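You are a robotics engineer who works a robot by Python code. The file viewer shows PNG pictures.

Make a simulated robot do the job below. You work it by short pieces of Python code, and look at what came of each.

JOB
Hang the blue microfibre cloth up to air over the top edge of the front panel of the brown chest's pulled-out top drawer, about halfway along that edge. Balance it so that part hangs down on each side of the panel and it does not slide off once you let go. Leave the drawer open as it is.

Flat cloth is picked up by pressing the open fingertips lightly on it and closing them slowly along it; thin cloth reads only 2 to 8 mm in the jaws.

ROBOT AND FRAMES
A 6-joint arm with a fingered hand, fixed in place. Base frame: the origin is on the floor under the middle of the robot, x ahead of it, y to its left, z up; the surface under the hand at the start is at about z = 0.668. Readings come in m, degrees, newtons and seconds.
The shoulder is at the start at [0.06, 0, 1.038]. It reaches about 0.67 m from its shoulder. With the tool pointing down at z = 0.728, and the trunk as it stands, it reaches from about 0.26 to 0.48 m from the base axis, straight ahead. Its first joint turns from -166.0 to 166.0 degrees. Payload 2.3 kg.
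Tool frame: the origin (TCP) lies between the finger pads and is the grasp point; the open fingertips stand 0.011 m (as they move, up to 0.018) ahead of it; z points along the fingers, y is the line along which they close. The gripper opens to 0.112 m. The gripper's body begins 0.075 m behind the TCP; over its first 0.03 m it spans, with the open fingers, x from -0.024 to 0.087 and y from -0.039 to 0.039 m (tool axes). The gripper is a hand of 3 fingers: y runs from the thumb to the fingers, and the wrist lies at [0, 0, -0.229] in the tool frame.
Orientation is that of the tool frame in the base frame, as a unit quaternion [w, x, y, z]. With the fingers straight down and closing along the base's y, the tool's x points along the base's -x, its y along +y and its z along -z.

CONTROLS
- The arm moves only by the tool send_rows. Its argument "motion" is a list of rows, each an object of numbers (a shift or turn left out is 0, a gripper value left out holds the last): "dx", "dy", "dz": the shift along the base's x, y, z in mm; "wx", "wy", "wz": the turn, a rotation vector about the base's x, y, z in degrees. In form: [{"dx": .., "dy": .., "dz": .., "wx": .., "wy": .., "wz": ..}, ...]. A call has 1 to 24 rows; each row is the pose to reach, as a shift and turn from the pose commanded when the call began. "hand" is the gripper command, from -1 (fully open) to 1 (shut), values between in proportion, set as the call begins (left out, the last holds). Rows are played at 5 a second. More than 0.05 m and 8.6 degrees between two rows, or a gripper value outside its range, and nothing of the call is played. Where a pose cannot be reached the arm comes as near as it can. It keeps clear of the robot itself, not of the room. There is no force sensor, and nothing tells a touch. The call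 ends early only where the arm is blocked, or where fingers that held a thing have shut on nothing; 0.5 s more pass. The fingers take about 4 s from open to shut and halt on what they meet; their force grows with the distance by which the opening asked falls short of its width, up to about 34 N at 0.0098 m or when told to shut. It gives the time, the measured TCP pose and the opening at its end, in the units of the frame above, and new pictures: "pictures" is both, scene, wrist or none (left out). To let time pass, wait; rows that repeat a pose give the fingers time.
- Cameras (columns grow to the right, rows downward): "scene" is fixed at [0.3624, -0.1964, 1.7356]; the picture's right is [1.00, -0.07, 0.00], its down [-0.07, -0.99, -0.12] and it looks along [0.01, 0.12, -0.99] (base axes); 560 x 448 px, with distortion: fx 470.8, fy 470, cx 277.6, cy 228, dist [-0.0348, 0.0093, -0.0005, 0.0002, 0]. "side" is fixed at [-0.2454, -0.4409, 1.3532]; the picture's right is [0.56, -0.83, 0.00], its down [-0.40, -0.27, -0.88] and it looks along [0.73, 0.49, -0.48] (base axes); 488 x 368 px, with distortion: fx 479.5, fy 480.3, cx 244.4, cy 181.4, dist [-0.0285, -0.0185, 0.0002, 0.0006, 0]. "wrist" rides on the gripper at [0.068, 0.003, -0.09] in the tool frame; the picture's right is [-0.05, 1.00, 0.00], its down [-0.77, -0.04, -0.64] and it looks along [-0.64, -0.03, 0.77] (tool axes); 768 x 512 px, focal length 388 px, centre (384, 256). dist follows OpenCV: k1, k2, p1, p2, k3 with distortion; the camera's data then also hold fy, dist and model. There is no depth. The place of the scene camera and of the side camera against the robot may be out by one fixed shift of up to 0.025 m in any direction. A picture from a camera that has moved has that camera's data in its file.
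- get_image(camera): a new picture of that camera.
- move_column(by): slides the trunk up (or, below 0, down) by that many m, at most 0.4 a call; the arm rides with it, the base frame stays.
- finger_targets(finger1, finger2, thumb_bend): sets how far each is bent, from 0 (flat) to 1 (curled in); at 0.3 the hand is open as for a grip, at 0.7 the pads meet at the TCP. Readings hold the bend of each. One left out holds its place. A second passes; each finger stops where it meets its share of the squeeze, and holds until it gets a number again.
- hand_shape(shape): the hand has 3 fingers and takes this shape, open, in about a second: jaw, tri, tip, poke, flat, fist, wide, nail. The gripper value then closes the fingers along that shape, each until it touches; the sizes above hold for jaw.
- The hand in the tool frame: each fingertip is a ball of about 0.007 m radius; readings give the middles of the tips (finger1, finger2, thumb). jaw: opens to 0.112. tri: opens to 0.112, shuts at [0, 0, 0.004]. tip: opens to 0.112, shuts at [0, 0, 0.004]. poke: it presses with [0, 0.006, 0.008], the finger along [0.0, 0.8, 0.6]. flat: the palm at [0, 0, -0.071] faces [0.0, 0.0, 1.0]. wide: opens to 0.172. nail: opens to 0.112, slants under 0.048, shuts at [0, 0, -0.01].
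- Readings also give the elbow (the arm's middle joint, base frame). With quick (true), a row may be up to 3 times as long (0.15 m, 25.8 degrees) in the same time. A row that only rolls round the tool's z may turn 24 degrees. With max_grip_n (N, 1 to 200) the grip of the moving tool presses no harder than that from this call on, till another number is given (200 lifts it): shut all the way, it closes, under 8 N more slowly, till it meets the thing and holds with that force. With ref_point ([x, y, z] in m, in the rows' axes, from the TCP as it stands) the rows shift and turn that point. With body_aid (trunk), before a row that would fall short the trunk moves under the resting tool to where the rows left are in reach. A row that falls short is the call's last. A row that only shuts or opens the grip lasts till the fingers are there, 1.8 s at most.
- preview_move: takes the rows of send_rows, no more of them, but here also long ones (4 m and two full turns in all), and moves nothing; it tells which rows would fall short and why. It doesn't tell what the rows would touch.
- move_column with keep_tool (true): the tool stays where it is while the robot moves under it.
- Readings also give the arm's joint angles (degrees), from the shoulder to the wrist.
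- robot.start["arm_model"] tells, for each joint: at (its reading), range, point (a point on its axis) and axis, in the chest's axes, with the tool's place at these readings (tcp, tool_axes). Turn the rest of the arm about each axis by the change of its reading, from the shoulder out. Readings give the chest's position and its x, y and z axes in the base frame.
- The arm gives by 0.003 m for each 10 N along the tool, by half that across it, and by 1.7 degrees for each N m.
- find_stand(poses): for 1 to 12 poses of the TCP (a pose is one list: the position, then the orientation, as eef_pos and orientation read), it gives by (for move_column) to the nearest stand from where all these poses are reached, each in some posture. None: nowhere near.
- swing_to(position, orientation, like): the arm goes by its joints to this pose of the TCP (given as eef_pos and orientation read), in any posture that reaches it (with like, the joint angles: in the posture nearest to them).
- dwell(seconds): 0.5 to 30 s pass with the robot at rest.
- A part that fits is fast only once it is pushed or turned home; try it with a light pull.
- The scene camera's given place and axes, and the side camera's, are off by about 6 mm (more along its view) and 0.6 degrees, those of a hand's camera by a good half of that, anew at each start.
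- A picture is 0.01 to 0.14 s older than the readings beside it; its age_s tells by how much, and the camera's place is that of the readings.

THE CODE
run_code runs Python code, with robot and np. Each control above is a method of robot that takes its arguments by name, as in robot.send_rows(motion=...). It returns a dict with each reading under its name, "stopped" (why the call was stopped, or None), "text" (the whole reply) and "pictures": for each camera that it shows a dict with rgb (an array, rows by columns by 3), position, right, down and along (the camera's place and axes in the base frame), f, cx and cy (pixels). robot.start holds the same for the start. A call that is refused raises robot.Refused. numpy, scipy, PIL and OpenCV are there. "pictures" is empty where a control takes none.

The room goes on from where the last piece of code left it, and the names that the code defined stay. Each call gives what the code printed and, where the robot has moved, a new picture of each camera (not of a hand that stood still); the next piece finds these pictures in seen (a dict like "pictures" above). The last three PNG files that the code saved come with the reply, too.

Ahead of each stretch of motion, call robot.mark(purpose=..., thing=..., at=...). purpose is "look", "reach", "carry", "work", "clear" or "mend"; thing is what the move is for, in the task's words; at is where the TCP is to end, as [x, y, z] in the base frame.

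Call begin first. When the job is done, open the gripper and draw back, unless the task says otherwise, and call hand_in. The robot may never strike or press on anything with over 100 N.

Request:
begin()

```text
The code runs in /workdir/runs/start0.
clock: 0.0
eef_pos: [0.3549, -0.1142, 1.1]
orientation: [0.001, 0.001, 1.0, -0.001]
grip_width: 0.1122
shape: jaw
bend: [0.3, 0.3, 0.3]
fingertips: [[0.0098, 0.0621, 0.005], [-0.0101, 0.0615, 0.0047], [0.0006, -0.0627, 0.0034]]
joint angles: [21.4, 26.1, 0.0, 44.7, -54.2, 140.4, -165.6]
elbow: [0.1794, -0.0495, 1.2304]
trunk travel left (down, up): [-0.393, 0.197]
chest position: [-0.0005, 0.0021, 1.0381]
chest axes: [[1.0, 0.0, 0.0004], [0.0, 1.0, -0.0008], [-0.0004, 0.0008, 1.0]]
at 0 s; pictures: scene, wrist, side
```

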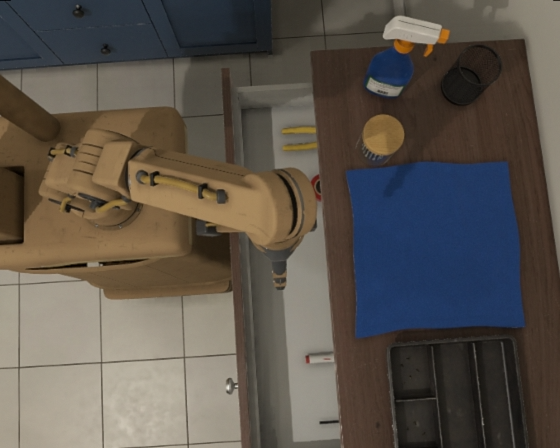

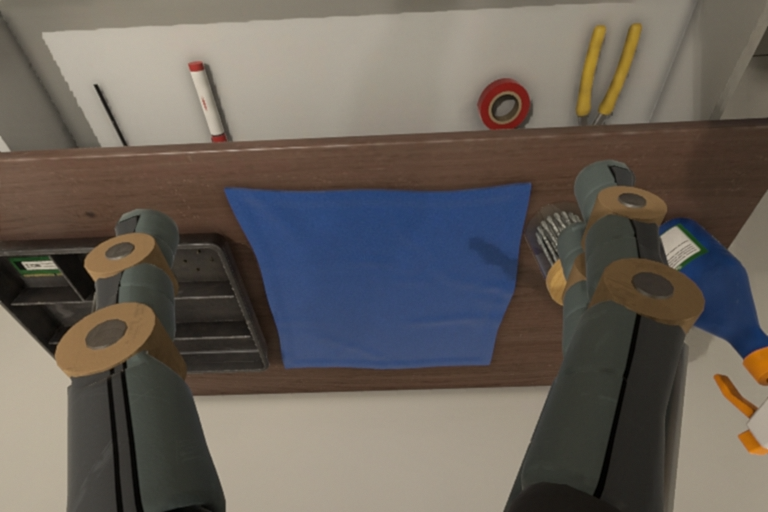

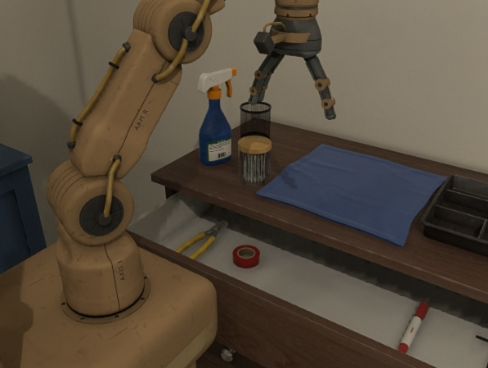

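```python
import numpy as np, cv2
from PIL import Image
S=robot.start
for k,v in S.items():
    if k not in('pictures','text'): print(k,v)
for n,p in S['pictures'].items():
    print(n,{k:v for k,v in p.items() if k!='rgb'})
    im=Image.fromarray(p['rgb']); s=3 if n!='wrist' else 2
    im.resize((im.width*s,im.height*s),Image.BICUBIC).save(f'{n}0.png')
```

```text
stopped None
clock 0.0
eef_pos [0.3549, -0.1142, 1.1]
orientation [0.001, 0.001, 1.0, -0.001]
grip_width 0.1122
shape jaw
bend [0.3, 0.3, 0.3]
fingertips [[0.0098, 0.0621, 0.005], [-0.0101, 0.0615, 0.0047], [0.0006, -0.0627, 0.0034]]
joint angles [21.4, 26.1, 0.0, 44.7, -54.2, 140.4, -165.6]
elbow [0.1794, -0.0495, 1.2304]
trunk travel left (down, up) [-0.393, 0.197]
chest position [-0.0005, 0.0021, 1.0381]
chest axes [[1.0, 0.0, 0.0004], [0.0, 1.0, -0.0008], [-0.0004, 0.0008, 1.0]]
arm_model {'at': [21.44, 26.14, 0.0, 44.69, -54.2, 140.41, -165.6], 'range': [[-164.0, 164.0], [-84.0, 118.0], [0.0, 0.0], [2.0, 147.0], [-164.0, 164.0], [-164.0, 164.0], [-172.0, 172.0]], 'point': [[0.0604, -0.0007, -0.1412], [0.0604, -0.0008, 0.0001], [0.0886, -0.0119, 0.0617], [0.1794, -0.0477, 0.1922], [0.2297, -0.0675, 0.2427], [0.3559, -0.1171, 0.2897], [0.356, -0.117, 0.2197]], 'axis': [[-0.0004, 0.0008, -1.0], [0.3656, 0.9308, 0.0006], [0.0, 0.0, 0.0], [0.3656, 0.9308, 0.0006], [0.8793, -0.3456, 0.3278], [0.8394, 0.2149, -0.4992], [0.0007, 0.0014, -1.0]], 'slides': [False, False, False, False, False, False, False], 'tcp': [0.3561, -0.1168, 0.061], 'tool_axes': [[-1.0, 0.0013, -0.0007], [0.0013, 1.0, 0.0014], [0.0007, 0.0014, -1.0]]}
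scene {'position': array([ 0.3624, -0.1964,  1.7356]), 'right': array([ 0.9974, -0.0726,  0.    ]), 'down': array([-0.072 , -0.9895, -0.1249]), 'along': array([ 0.0091,  0.1246, -0.9922]), 'f': 470.8, 'cx': 277.6, 'cy': 228.0, 'fy': 470.0, 'dist': array([-0.0348,  0.0093, -0.0005,  0.0002,  0.    ]), 'model': 'radial', 'age_s': 0.074}
wrist {'position': array([ 0.2873, -0.1118,  1.188 ]), 'right': array([ 4.900e-02,  9.988e-01, -2.000e-04]), 'down': array([ 0.7695, -0.0376,  0.6376]), 'along': array([ 0.6368, -0.0313, -0.7704]), 'f': 387.9, 'cx': 384.0, 'cy': 256.0, 'age_s': 0.073}
side {'position': array([-0.2454, -0.4409,  1.3532]), 'right': array([ 0.5602, -0.8284,  0.    ]), 'down': array([-0.3975, -0.2688, -0.8774]), 'along': array([ 0.7268,  0.4915, -0.4798]), 'f': 479.5, 'cx': 244.4, 'cy': 181.4, 'fy': 480.3, 'dist': array([-0.0285, -0.0185,  0.0002,  0.0006,  0.    ]), 'model': 'radial', 'age_s': 0.081}
at 0 s; pictures: scene0.png, wrist0.png, side0.png
```

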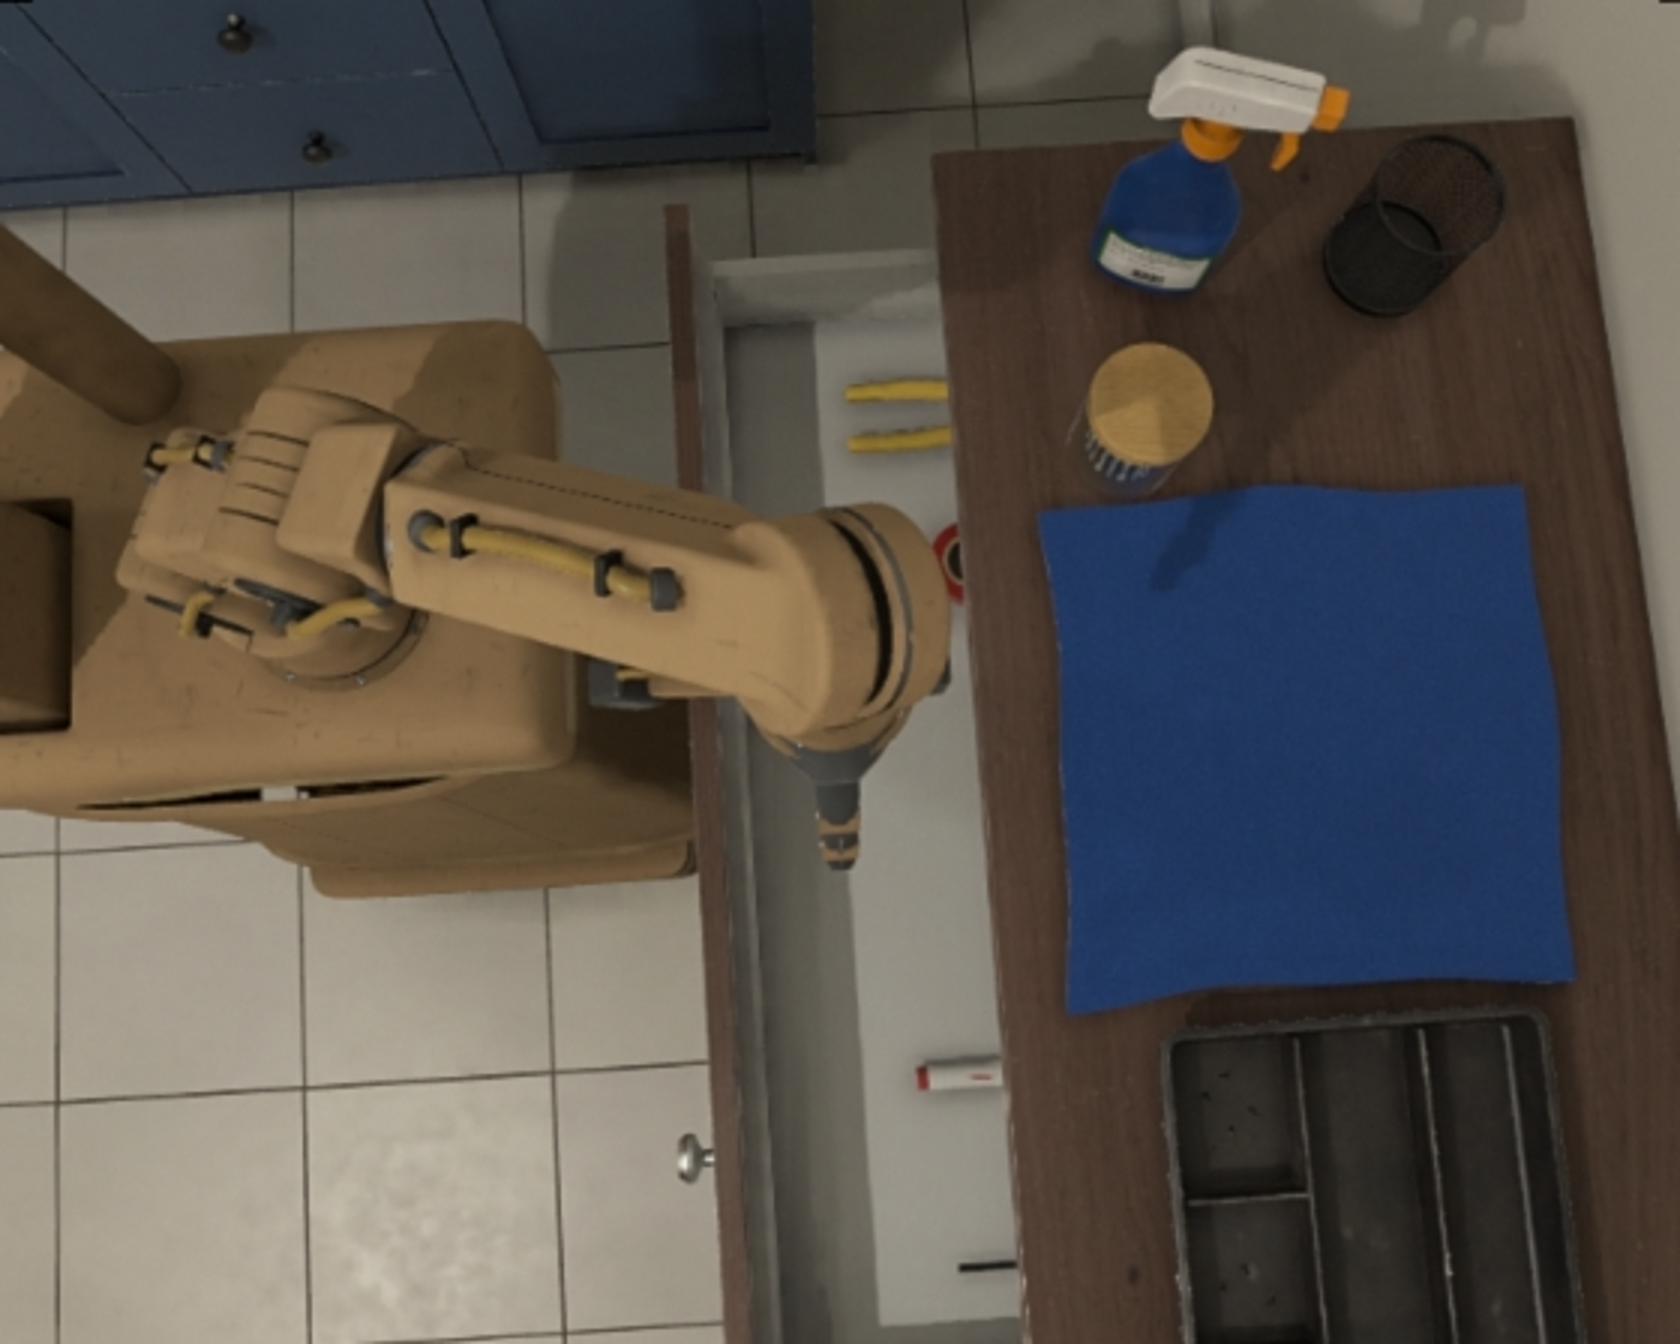

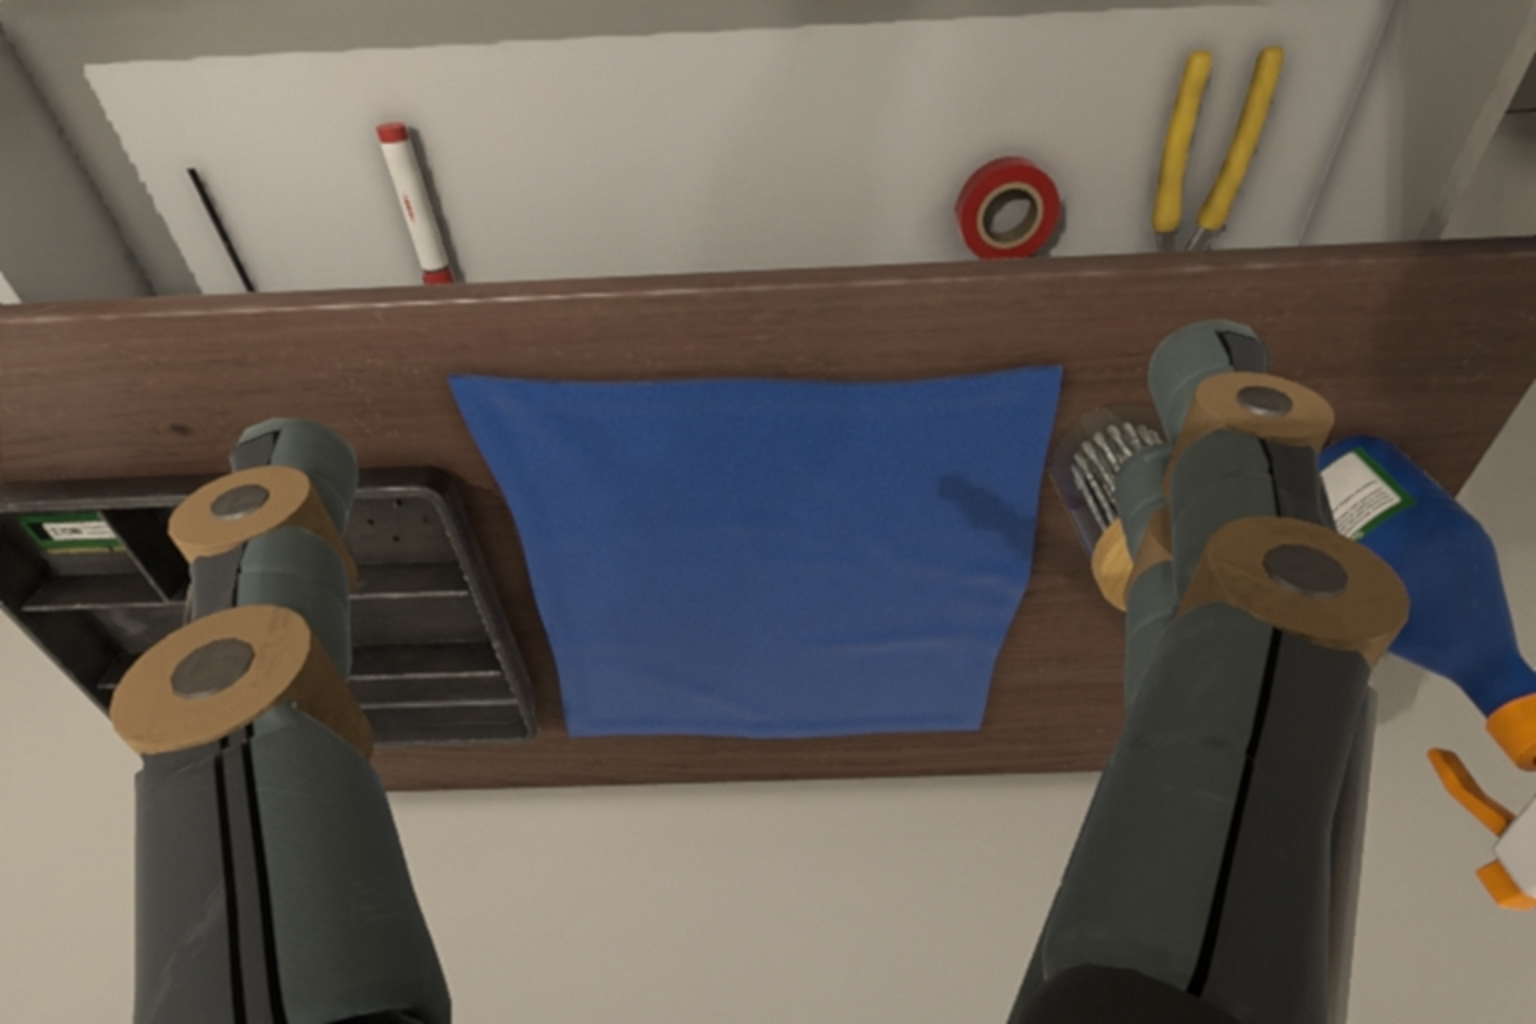

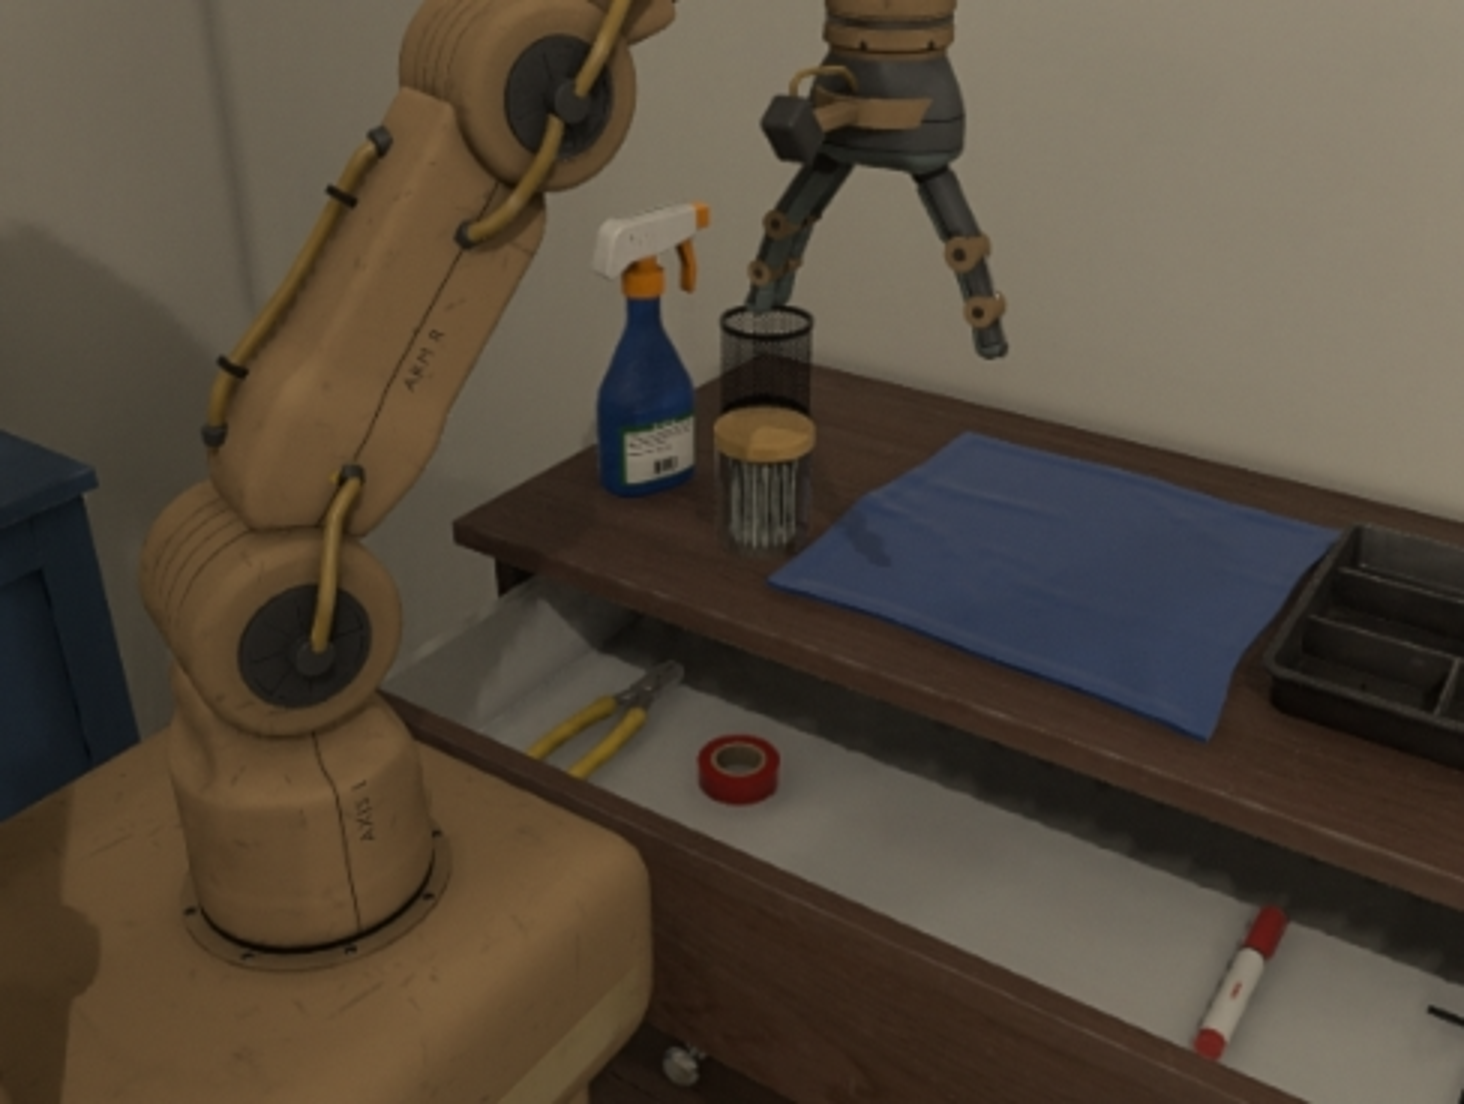

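```python
from scipy.spatial.transform import Rotation as Rot
def ray(p,u,v):
    fy=p.get('fy',p['f'])
    K=np.array([[p['f'],0,p['cx']],[0,fy,p['cy']],[0,0,1.]])
    d=np.array(p.get('dist',np.zeros(5)),float)
    xy=cv2.undistortPoints(np.array([[[u,v]]],float),K,d)[0,0]
    r=xy[0]*np.array(p['right'])+xy[1]*np.array(p['down'])+np.array(p['along'])
    return np.array(p['position'],float),r/np.linalg.norm(r)
def proj(p,X):
    X=np.atleast_2d(X)-p['position']
    c=np.stack([X@p['right'],X@p['down'],X@p['along']],1)
    fy=p.get('fy',p['f'])
    K=np.array([[p['f'],0,p['cx']],[0,fy,p['cy']],[0,0,1.]])
    d=np.array(p.get('dist',np.zeros(5)),float)
    return cv2.projectPoints(c,np.zeros(3),np.zeros(3),K,d)[0][:,0]
def tri(rs):
    A=np.zeros((3,3));b=np.zeros(3)
    for o,d in rs:
        M=np.eye(3)-np.outer(d,d);A+=M;b+=M@o
    X=np.linalg.solve(A,b)
    return X,[round(float(np.linalg.norm(np.cross(X-o,d))),4) for o,d in rs]
def onz(p,u,v,z):
    o,d=ray(p,u,v);return o+d*(z-o[2])/d[2]
P0=S['pictures']
sc={'scene':3,'wrist':2,'side':3}
def R0(n,u,v): return ray(P0[n],(u+.5)/sc[n]-.5,(v+.5)/sc[n]-.5)
pts={'NL':dict(scene=(1040,513),wrist=(1061,366),side=(770,581)),
'NR':dict(scene=(1070,1015),wrist=(449,377),side=(1208,740)),
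'FL':dict(scene=(1523,487),wrist=(980,729),side=(968,432)),
'FR':dict(scene=(1574,980),wrist=(569,736)),
'marker':dict(scene=(920,1078),wrist=(391,128),side=(1208,1050)),
'tie':dict(scene=(959,1268),wrist=(191,170),side=(1429,1010)),
'pl1':dict(scene=(847,394),wrist=(1272,50)),
'pl2':dict(scene=(849,444),wrist=(1200,54)),
'tape':dict(wrist=(1010,215),side=(738,757)),
'topNL':dict(scene=(933,156),side=(455,522)),
'thumb':dict(scene=(840,858),side=(990,345)),
'jar':dict(scene=(1151,402),side=(765,425)),
}
np.set_printoptions(precision=4,suppress=True)
for k,d in pts.items():
    print(k,*tri([R0(n,*uv) for n,uv in d.items()]))
    if len(d)==3:
        for a,b in(('scene','side'),('scene','wrist'),('wrist','side')):
            print('   ',a,b,*tri([R0(a,*d[a]),R0(b,*d[b])]))
```

```text
NL [0.5029 0.0282 0.8345] [0.0132, 0.0116, 0.008]
    scene side [0.5089 0.0277 0.8372] [0.009, 0.009]
    scene wrist [0.5187 0.039  0.7873] [0.0078, 0.0078]
    wrist side [0.4769 0.0185 0.8573] [0.0006, 0.0006]
NR [ 0.4943 -0.2923  0.8328] [0.0132, 0.0114, 0.0087]
    scene side [ 0.4996 -0.2929  0.8368] [0.0094, 0.0094]
    scene wrist [ 0.5093 -0.3096  0.785 ] [0.0022, 0.0022]
    wrist side [ 0.4786 -0.2852  0.8442] [0.0038, 0.0038]
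FL [0.8314 0.0289 0.8262] [0.0136, 0.0095, 0.0112]
    scene side [0.8288 0.0251 0.8357] [0.0111, 0.0111]
    scene wrist [0.8502 0.0305 0.8021] [0.0076, 0.0076]
    wrist side [0.7741 0.0155 0.8574] [0.0031, 0.0031]
FR [ 0.84   -0.3082  0.8043] [0.001, 0.001]
marker [ 0.404  -0.3456  0.688 ] [0.0139, 0.0104, 0.0074]
    scene side [ 0.4104 -0.3468  0.6875] [0.0096, 0.0096]
    scene wrist [ 0.412  -0.3682  0.6239] [0.0051, 0.0051]
    wrist side [ 0.393  -0.3384  0.6985] [0.0021, 0.0021]
tie [ 0.4155 -0.4482  0.757 ] [0.0248, 0.0275, 0.013]
    scene side [ 0.4217 -0.4538  0.7729] [0.0133, 0.0133]
    scene wrist [ 0.4292 -0.5081  0.6352] [0.0054, 0.0054]
    wrist side [ 0.4018 -0.4315  0.7675] [0.0158, 0.0158]
pl1 [0.3914 0.1752 0.6598] [0.0099, 0.0099]
pl2 [0.3916 0.137  0.652 ] [0.009, 0.009]
tape [0.4508 0.0248 0.721 ] [0.0015, 0.0015]
topNL [0.4592 0.2861 0.8285] [0.0106, 0.0106]
thumb [ 0.362  -0.1871  1.1081] [0.0082, 0.0082]
jar [0.5658 0.0694 0.9269] [0.0095, 0.0095]
at 0 s; pictures: none, as the robot has not moved
```

```python
def avg(cam,n=6):
    ims=[]
    for i in range(n):
        r=robot.get_image(camera=cam); p=r['pictures'][cam]; ims.append(p['rgb'].astype(float))
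    p=dict(p); p['rgb']=np.clip(np.mean(ims,0),0,255).astype(np.uint8); return p
A0={c:avg(c,3) for c in('scene','side','wrist')}
def crop(p,box,s,name,gam=0.7,grid=10):
    from PIL import ImageDraw
    a=(255*(p['rgb']/255.)**gam).astype(np.uint8)
    im=Image.fromarray(a).crop(box); im=im.resize((im.width*s,im.height*s),Image.BICUBIC)
    d=ImageDraw.Draw(im)
    for u in range((box[0]//grid+1)*grid,box[2],grid):
        x=(u-box[0]+.5)*s; d.line([(x,0),(x,8)],fill='red'); d.text((x-8,10),str(u),fill='red')
    for v in range((box[1]//grid+1)*grid,box[3],grid):
        y=(v-box[1]+.5)*s; d.line([(0,y),(8,y)],fill='red'); d.text((10,y-5),str(v),fill='red')
    im.save(name); return im
crop(A0['side'],(230,0,360,130),8,'a.png')
crop(A0['side'],(100,160,300,368),6,'b.png')
crop(A0['scene'],(190,40,340,190),8,'c.png')
```

```text
at 0 s; pictures: a.png, b.png, c.png
```

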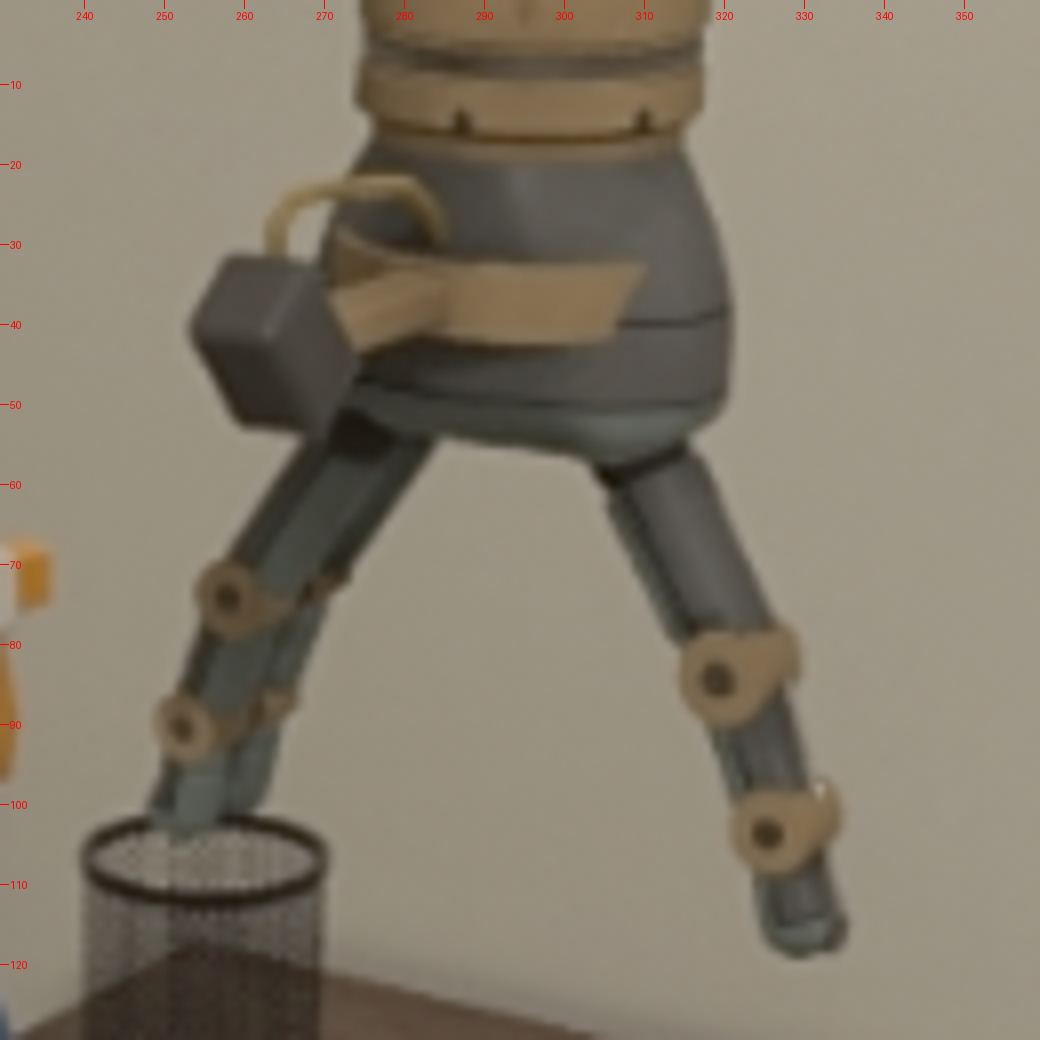

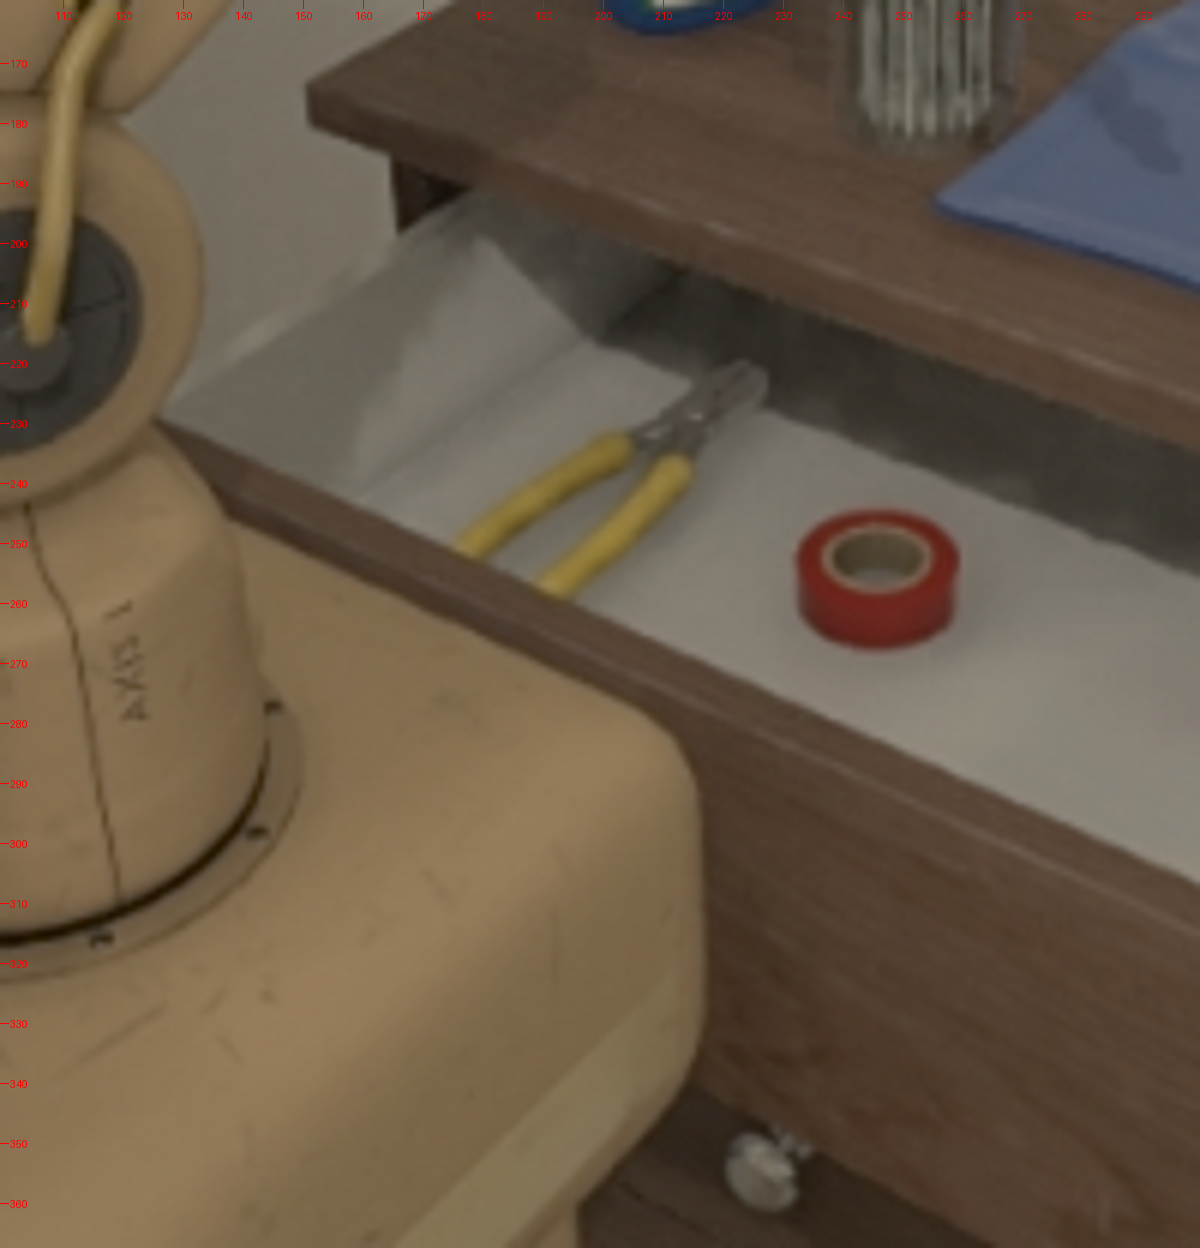

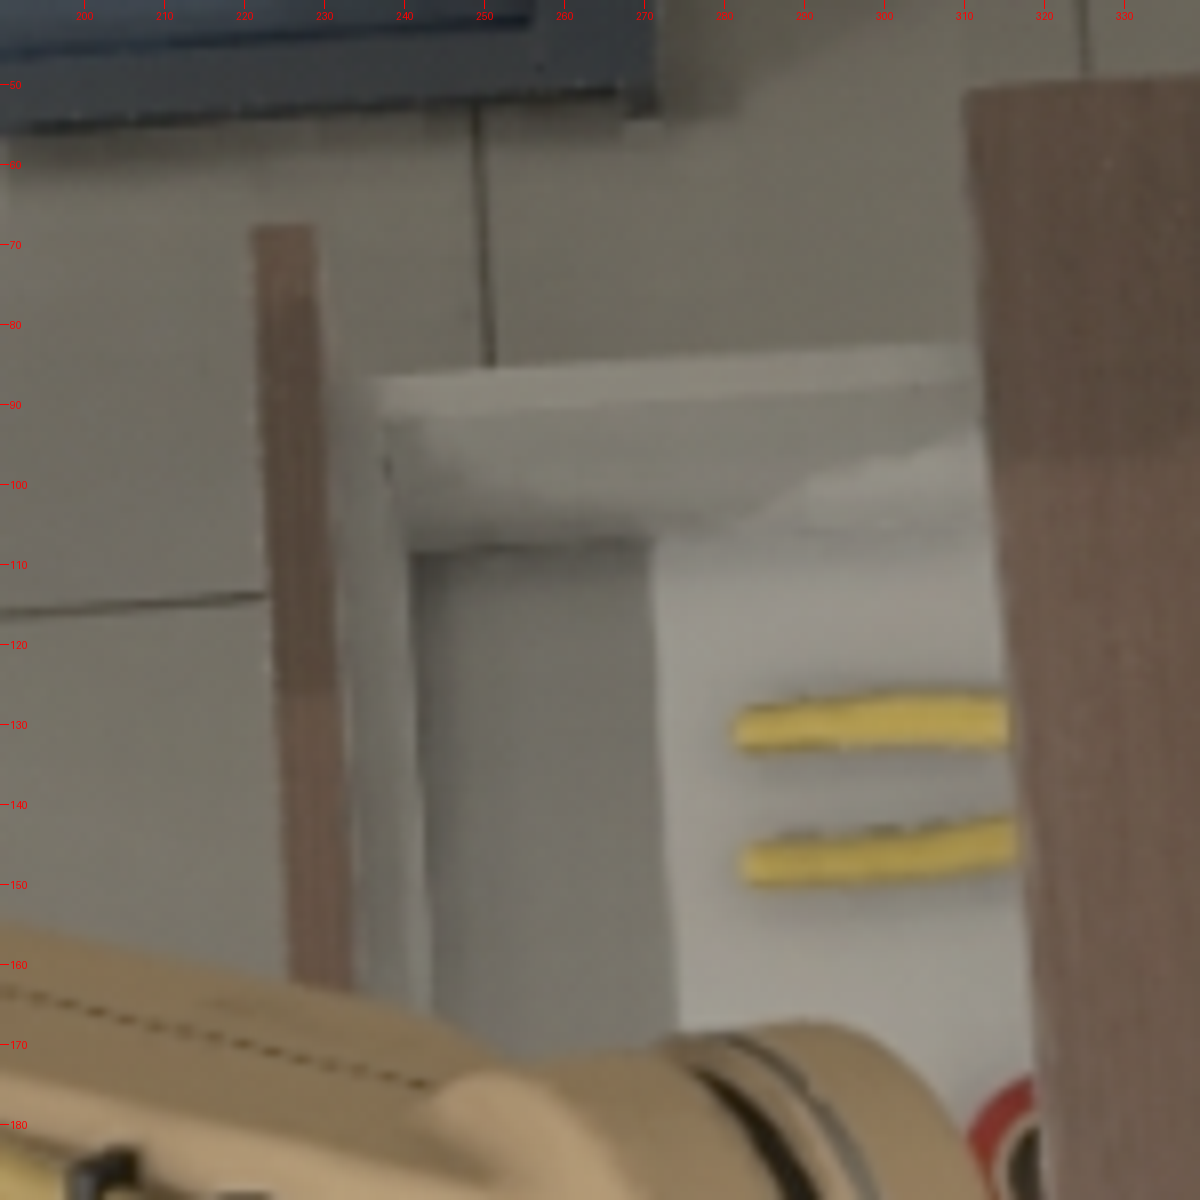

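```python
crop(A0['side'],(290,120,488,368),6,'a.png')
crop(A0['scene'],(190,230,410,448),6,'b.png')
crop(A0['scene'],(330,10,560,200),6,'c.png')
```

```text
at 0 s; pictures: a.png, b.png, c.png
```

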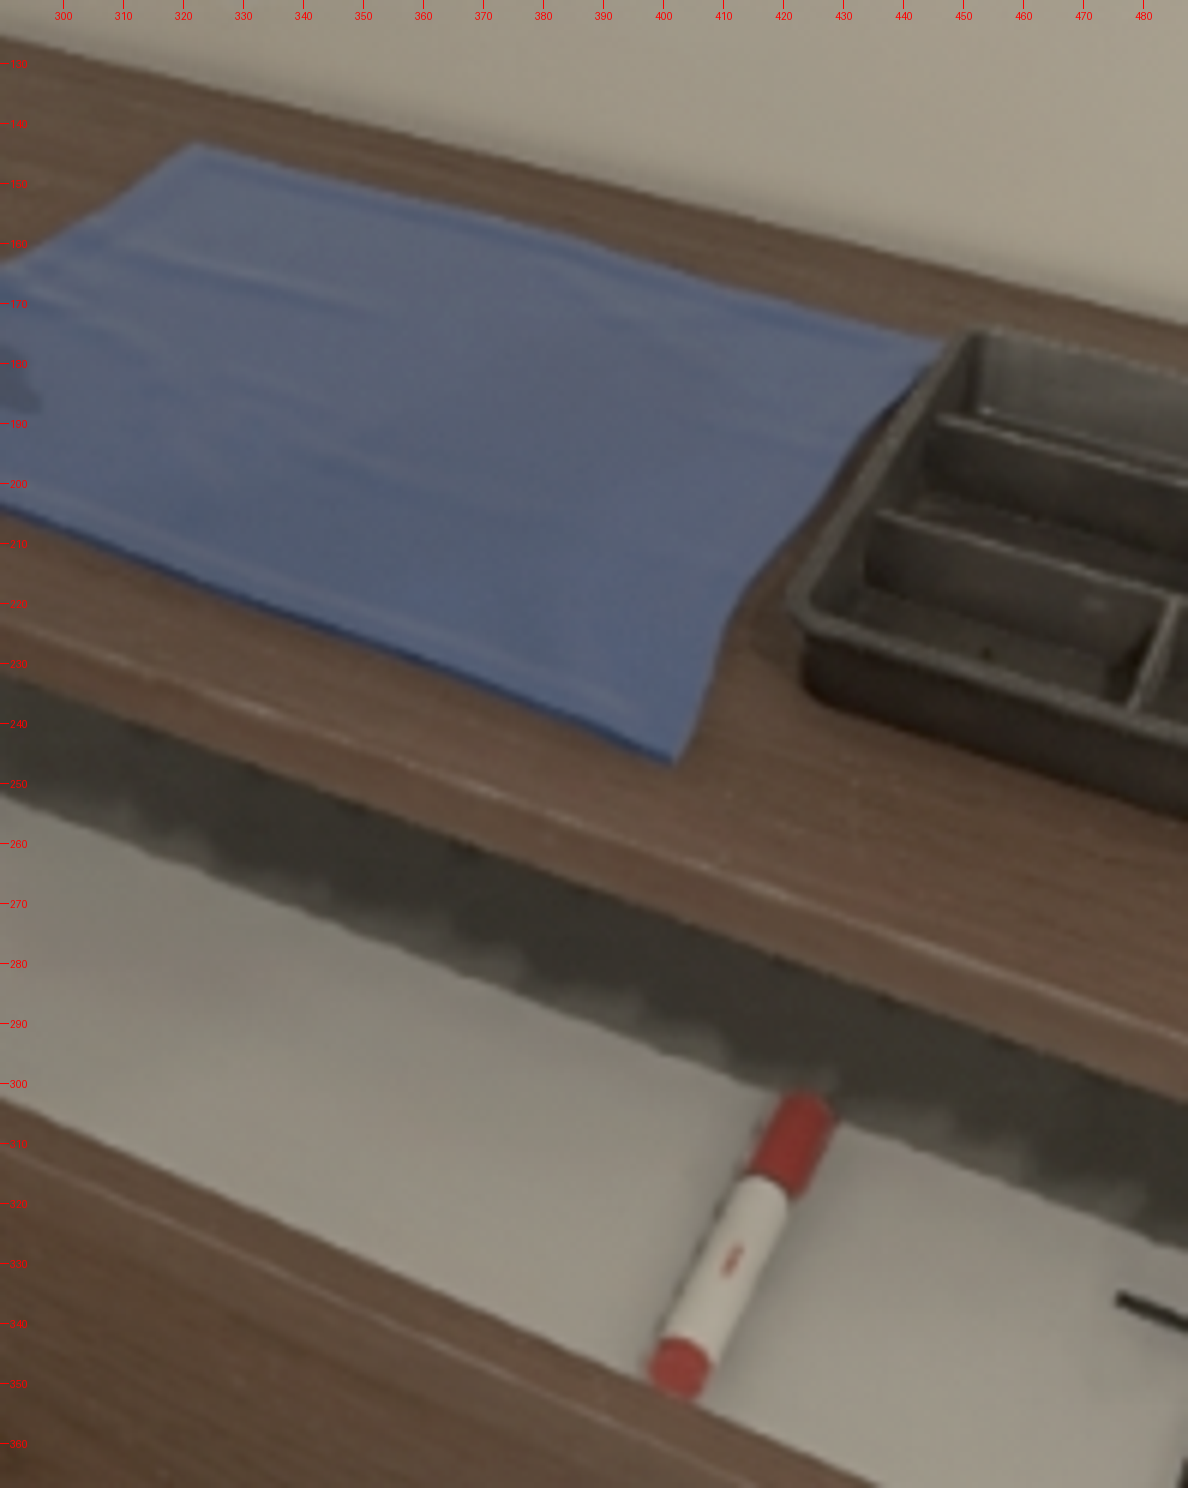

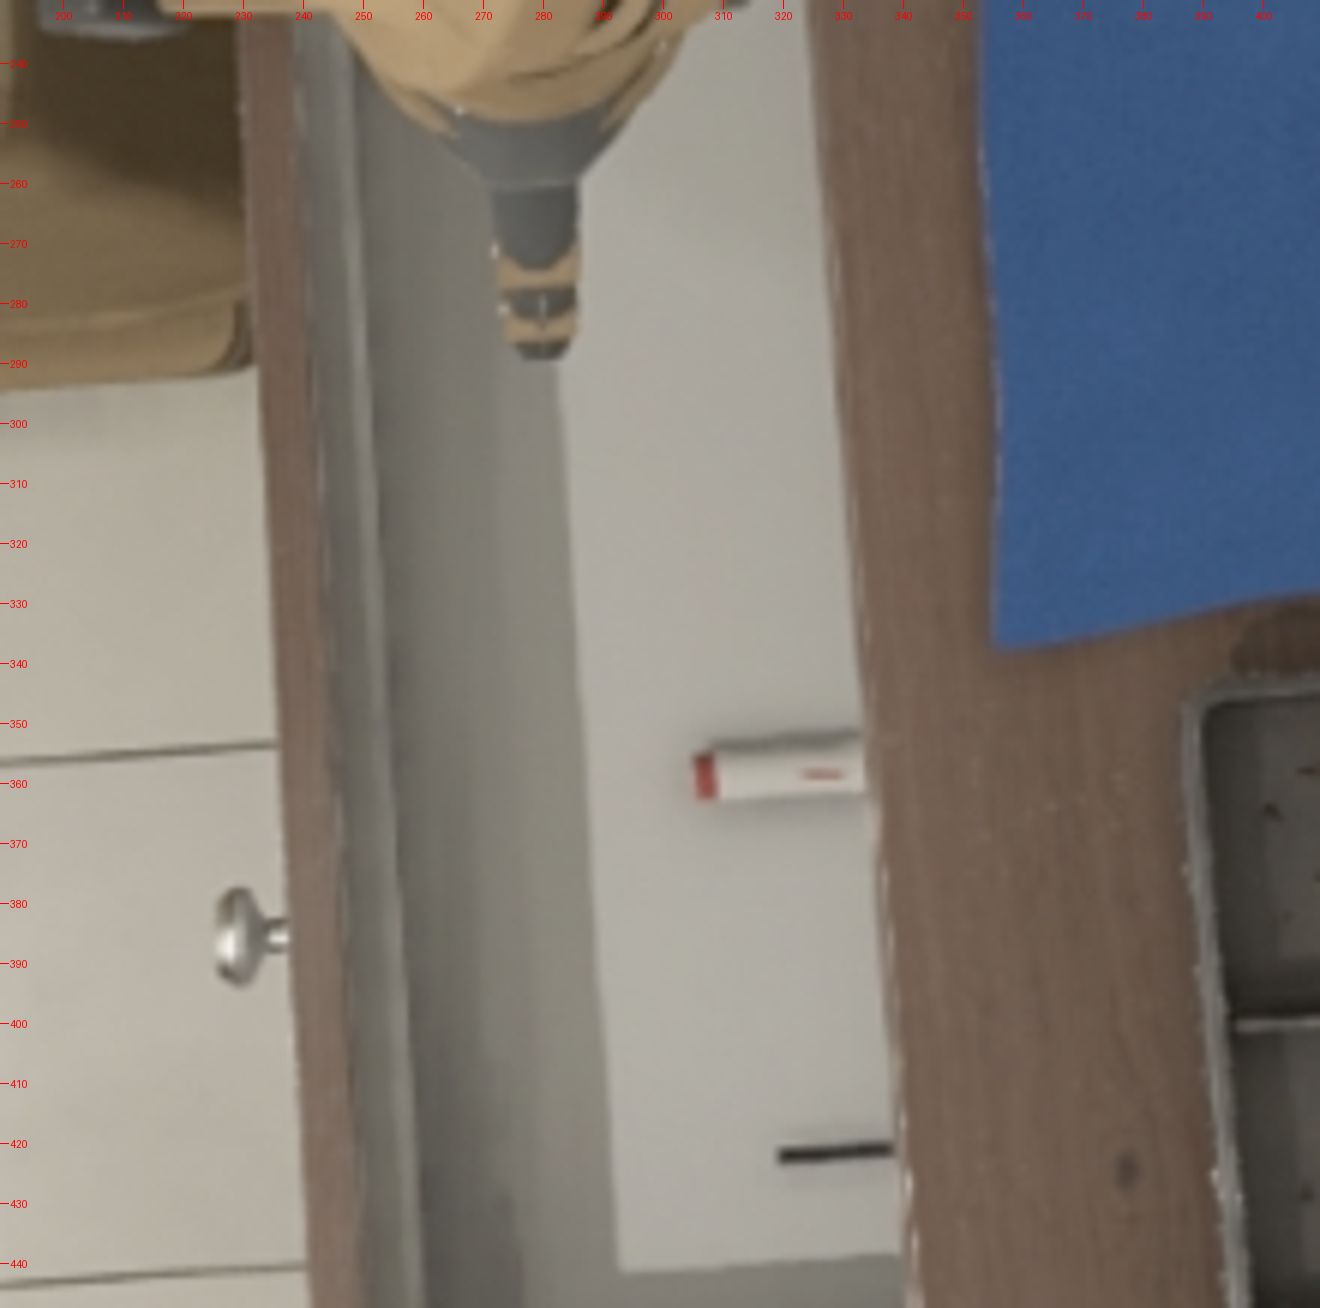

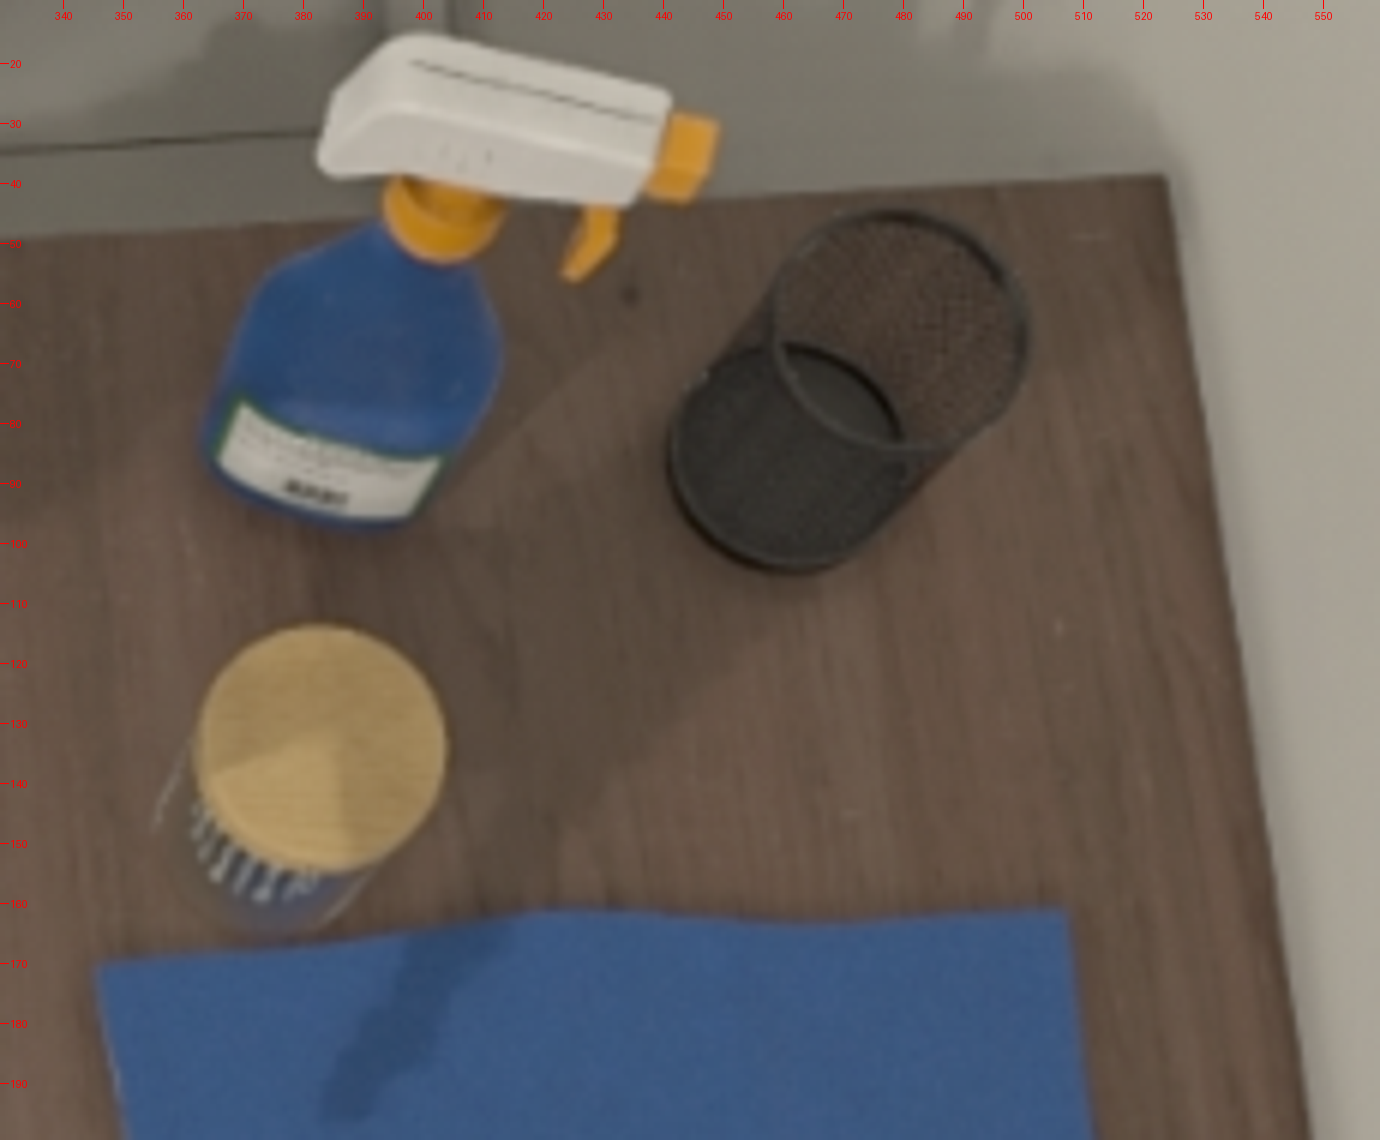

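```python
crop(A0['wrist'],(60,40,310,390),4,'a.png',grid=20)
crop(A0['wrist'],(440,10,768,390),4,'b.png',grid=20)
crop(A0['side'],(180,55,300,205),8,'c.png')
def Rq(q): return Rot.from_quat([q[1],q[2],q[3],q[0]])
R_=Rq(S['orientation']); tips=np.array(S['eef_pos'])+R_.apply(S['fingertips'])
print(tips)
for c in A0: print(c,proj(A0[c],tips))
```

```text
[[ 0.3452 -0.0521  1.0949]
 [ 0.3651 -0.0527  1.0952]
 [ 0.3542 -0.1769  1.0967]]
scene [[257.7267 183.7631]
 [272.0498 183.1385]
 [270.4909 273.1114]]
side [[250.0611 108.7834]
 [257.3348 105.0417]
 [325.9275 122.6957]]
wrist [[611.0227 194.0525]
 [588.4493 251.1194]
 [175.6795 241.5418]]
at 0 s; pictures: a.png, b.png, c.png
```

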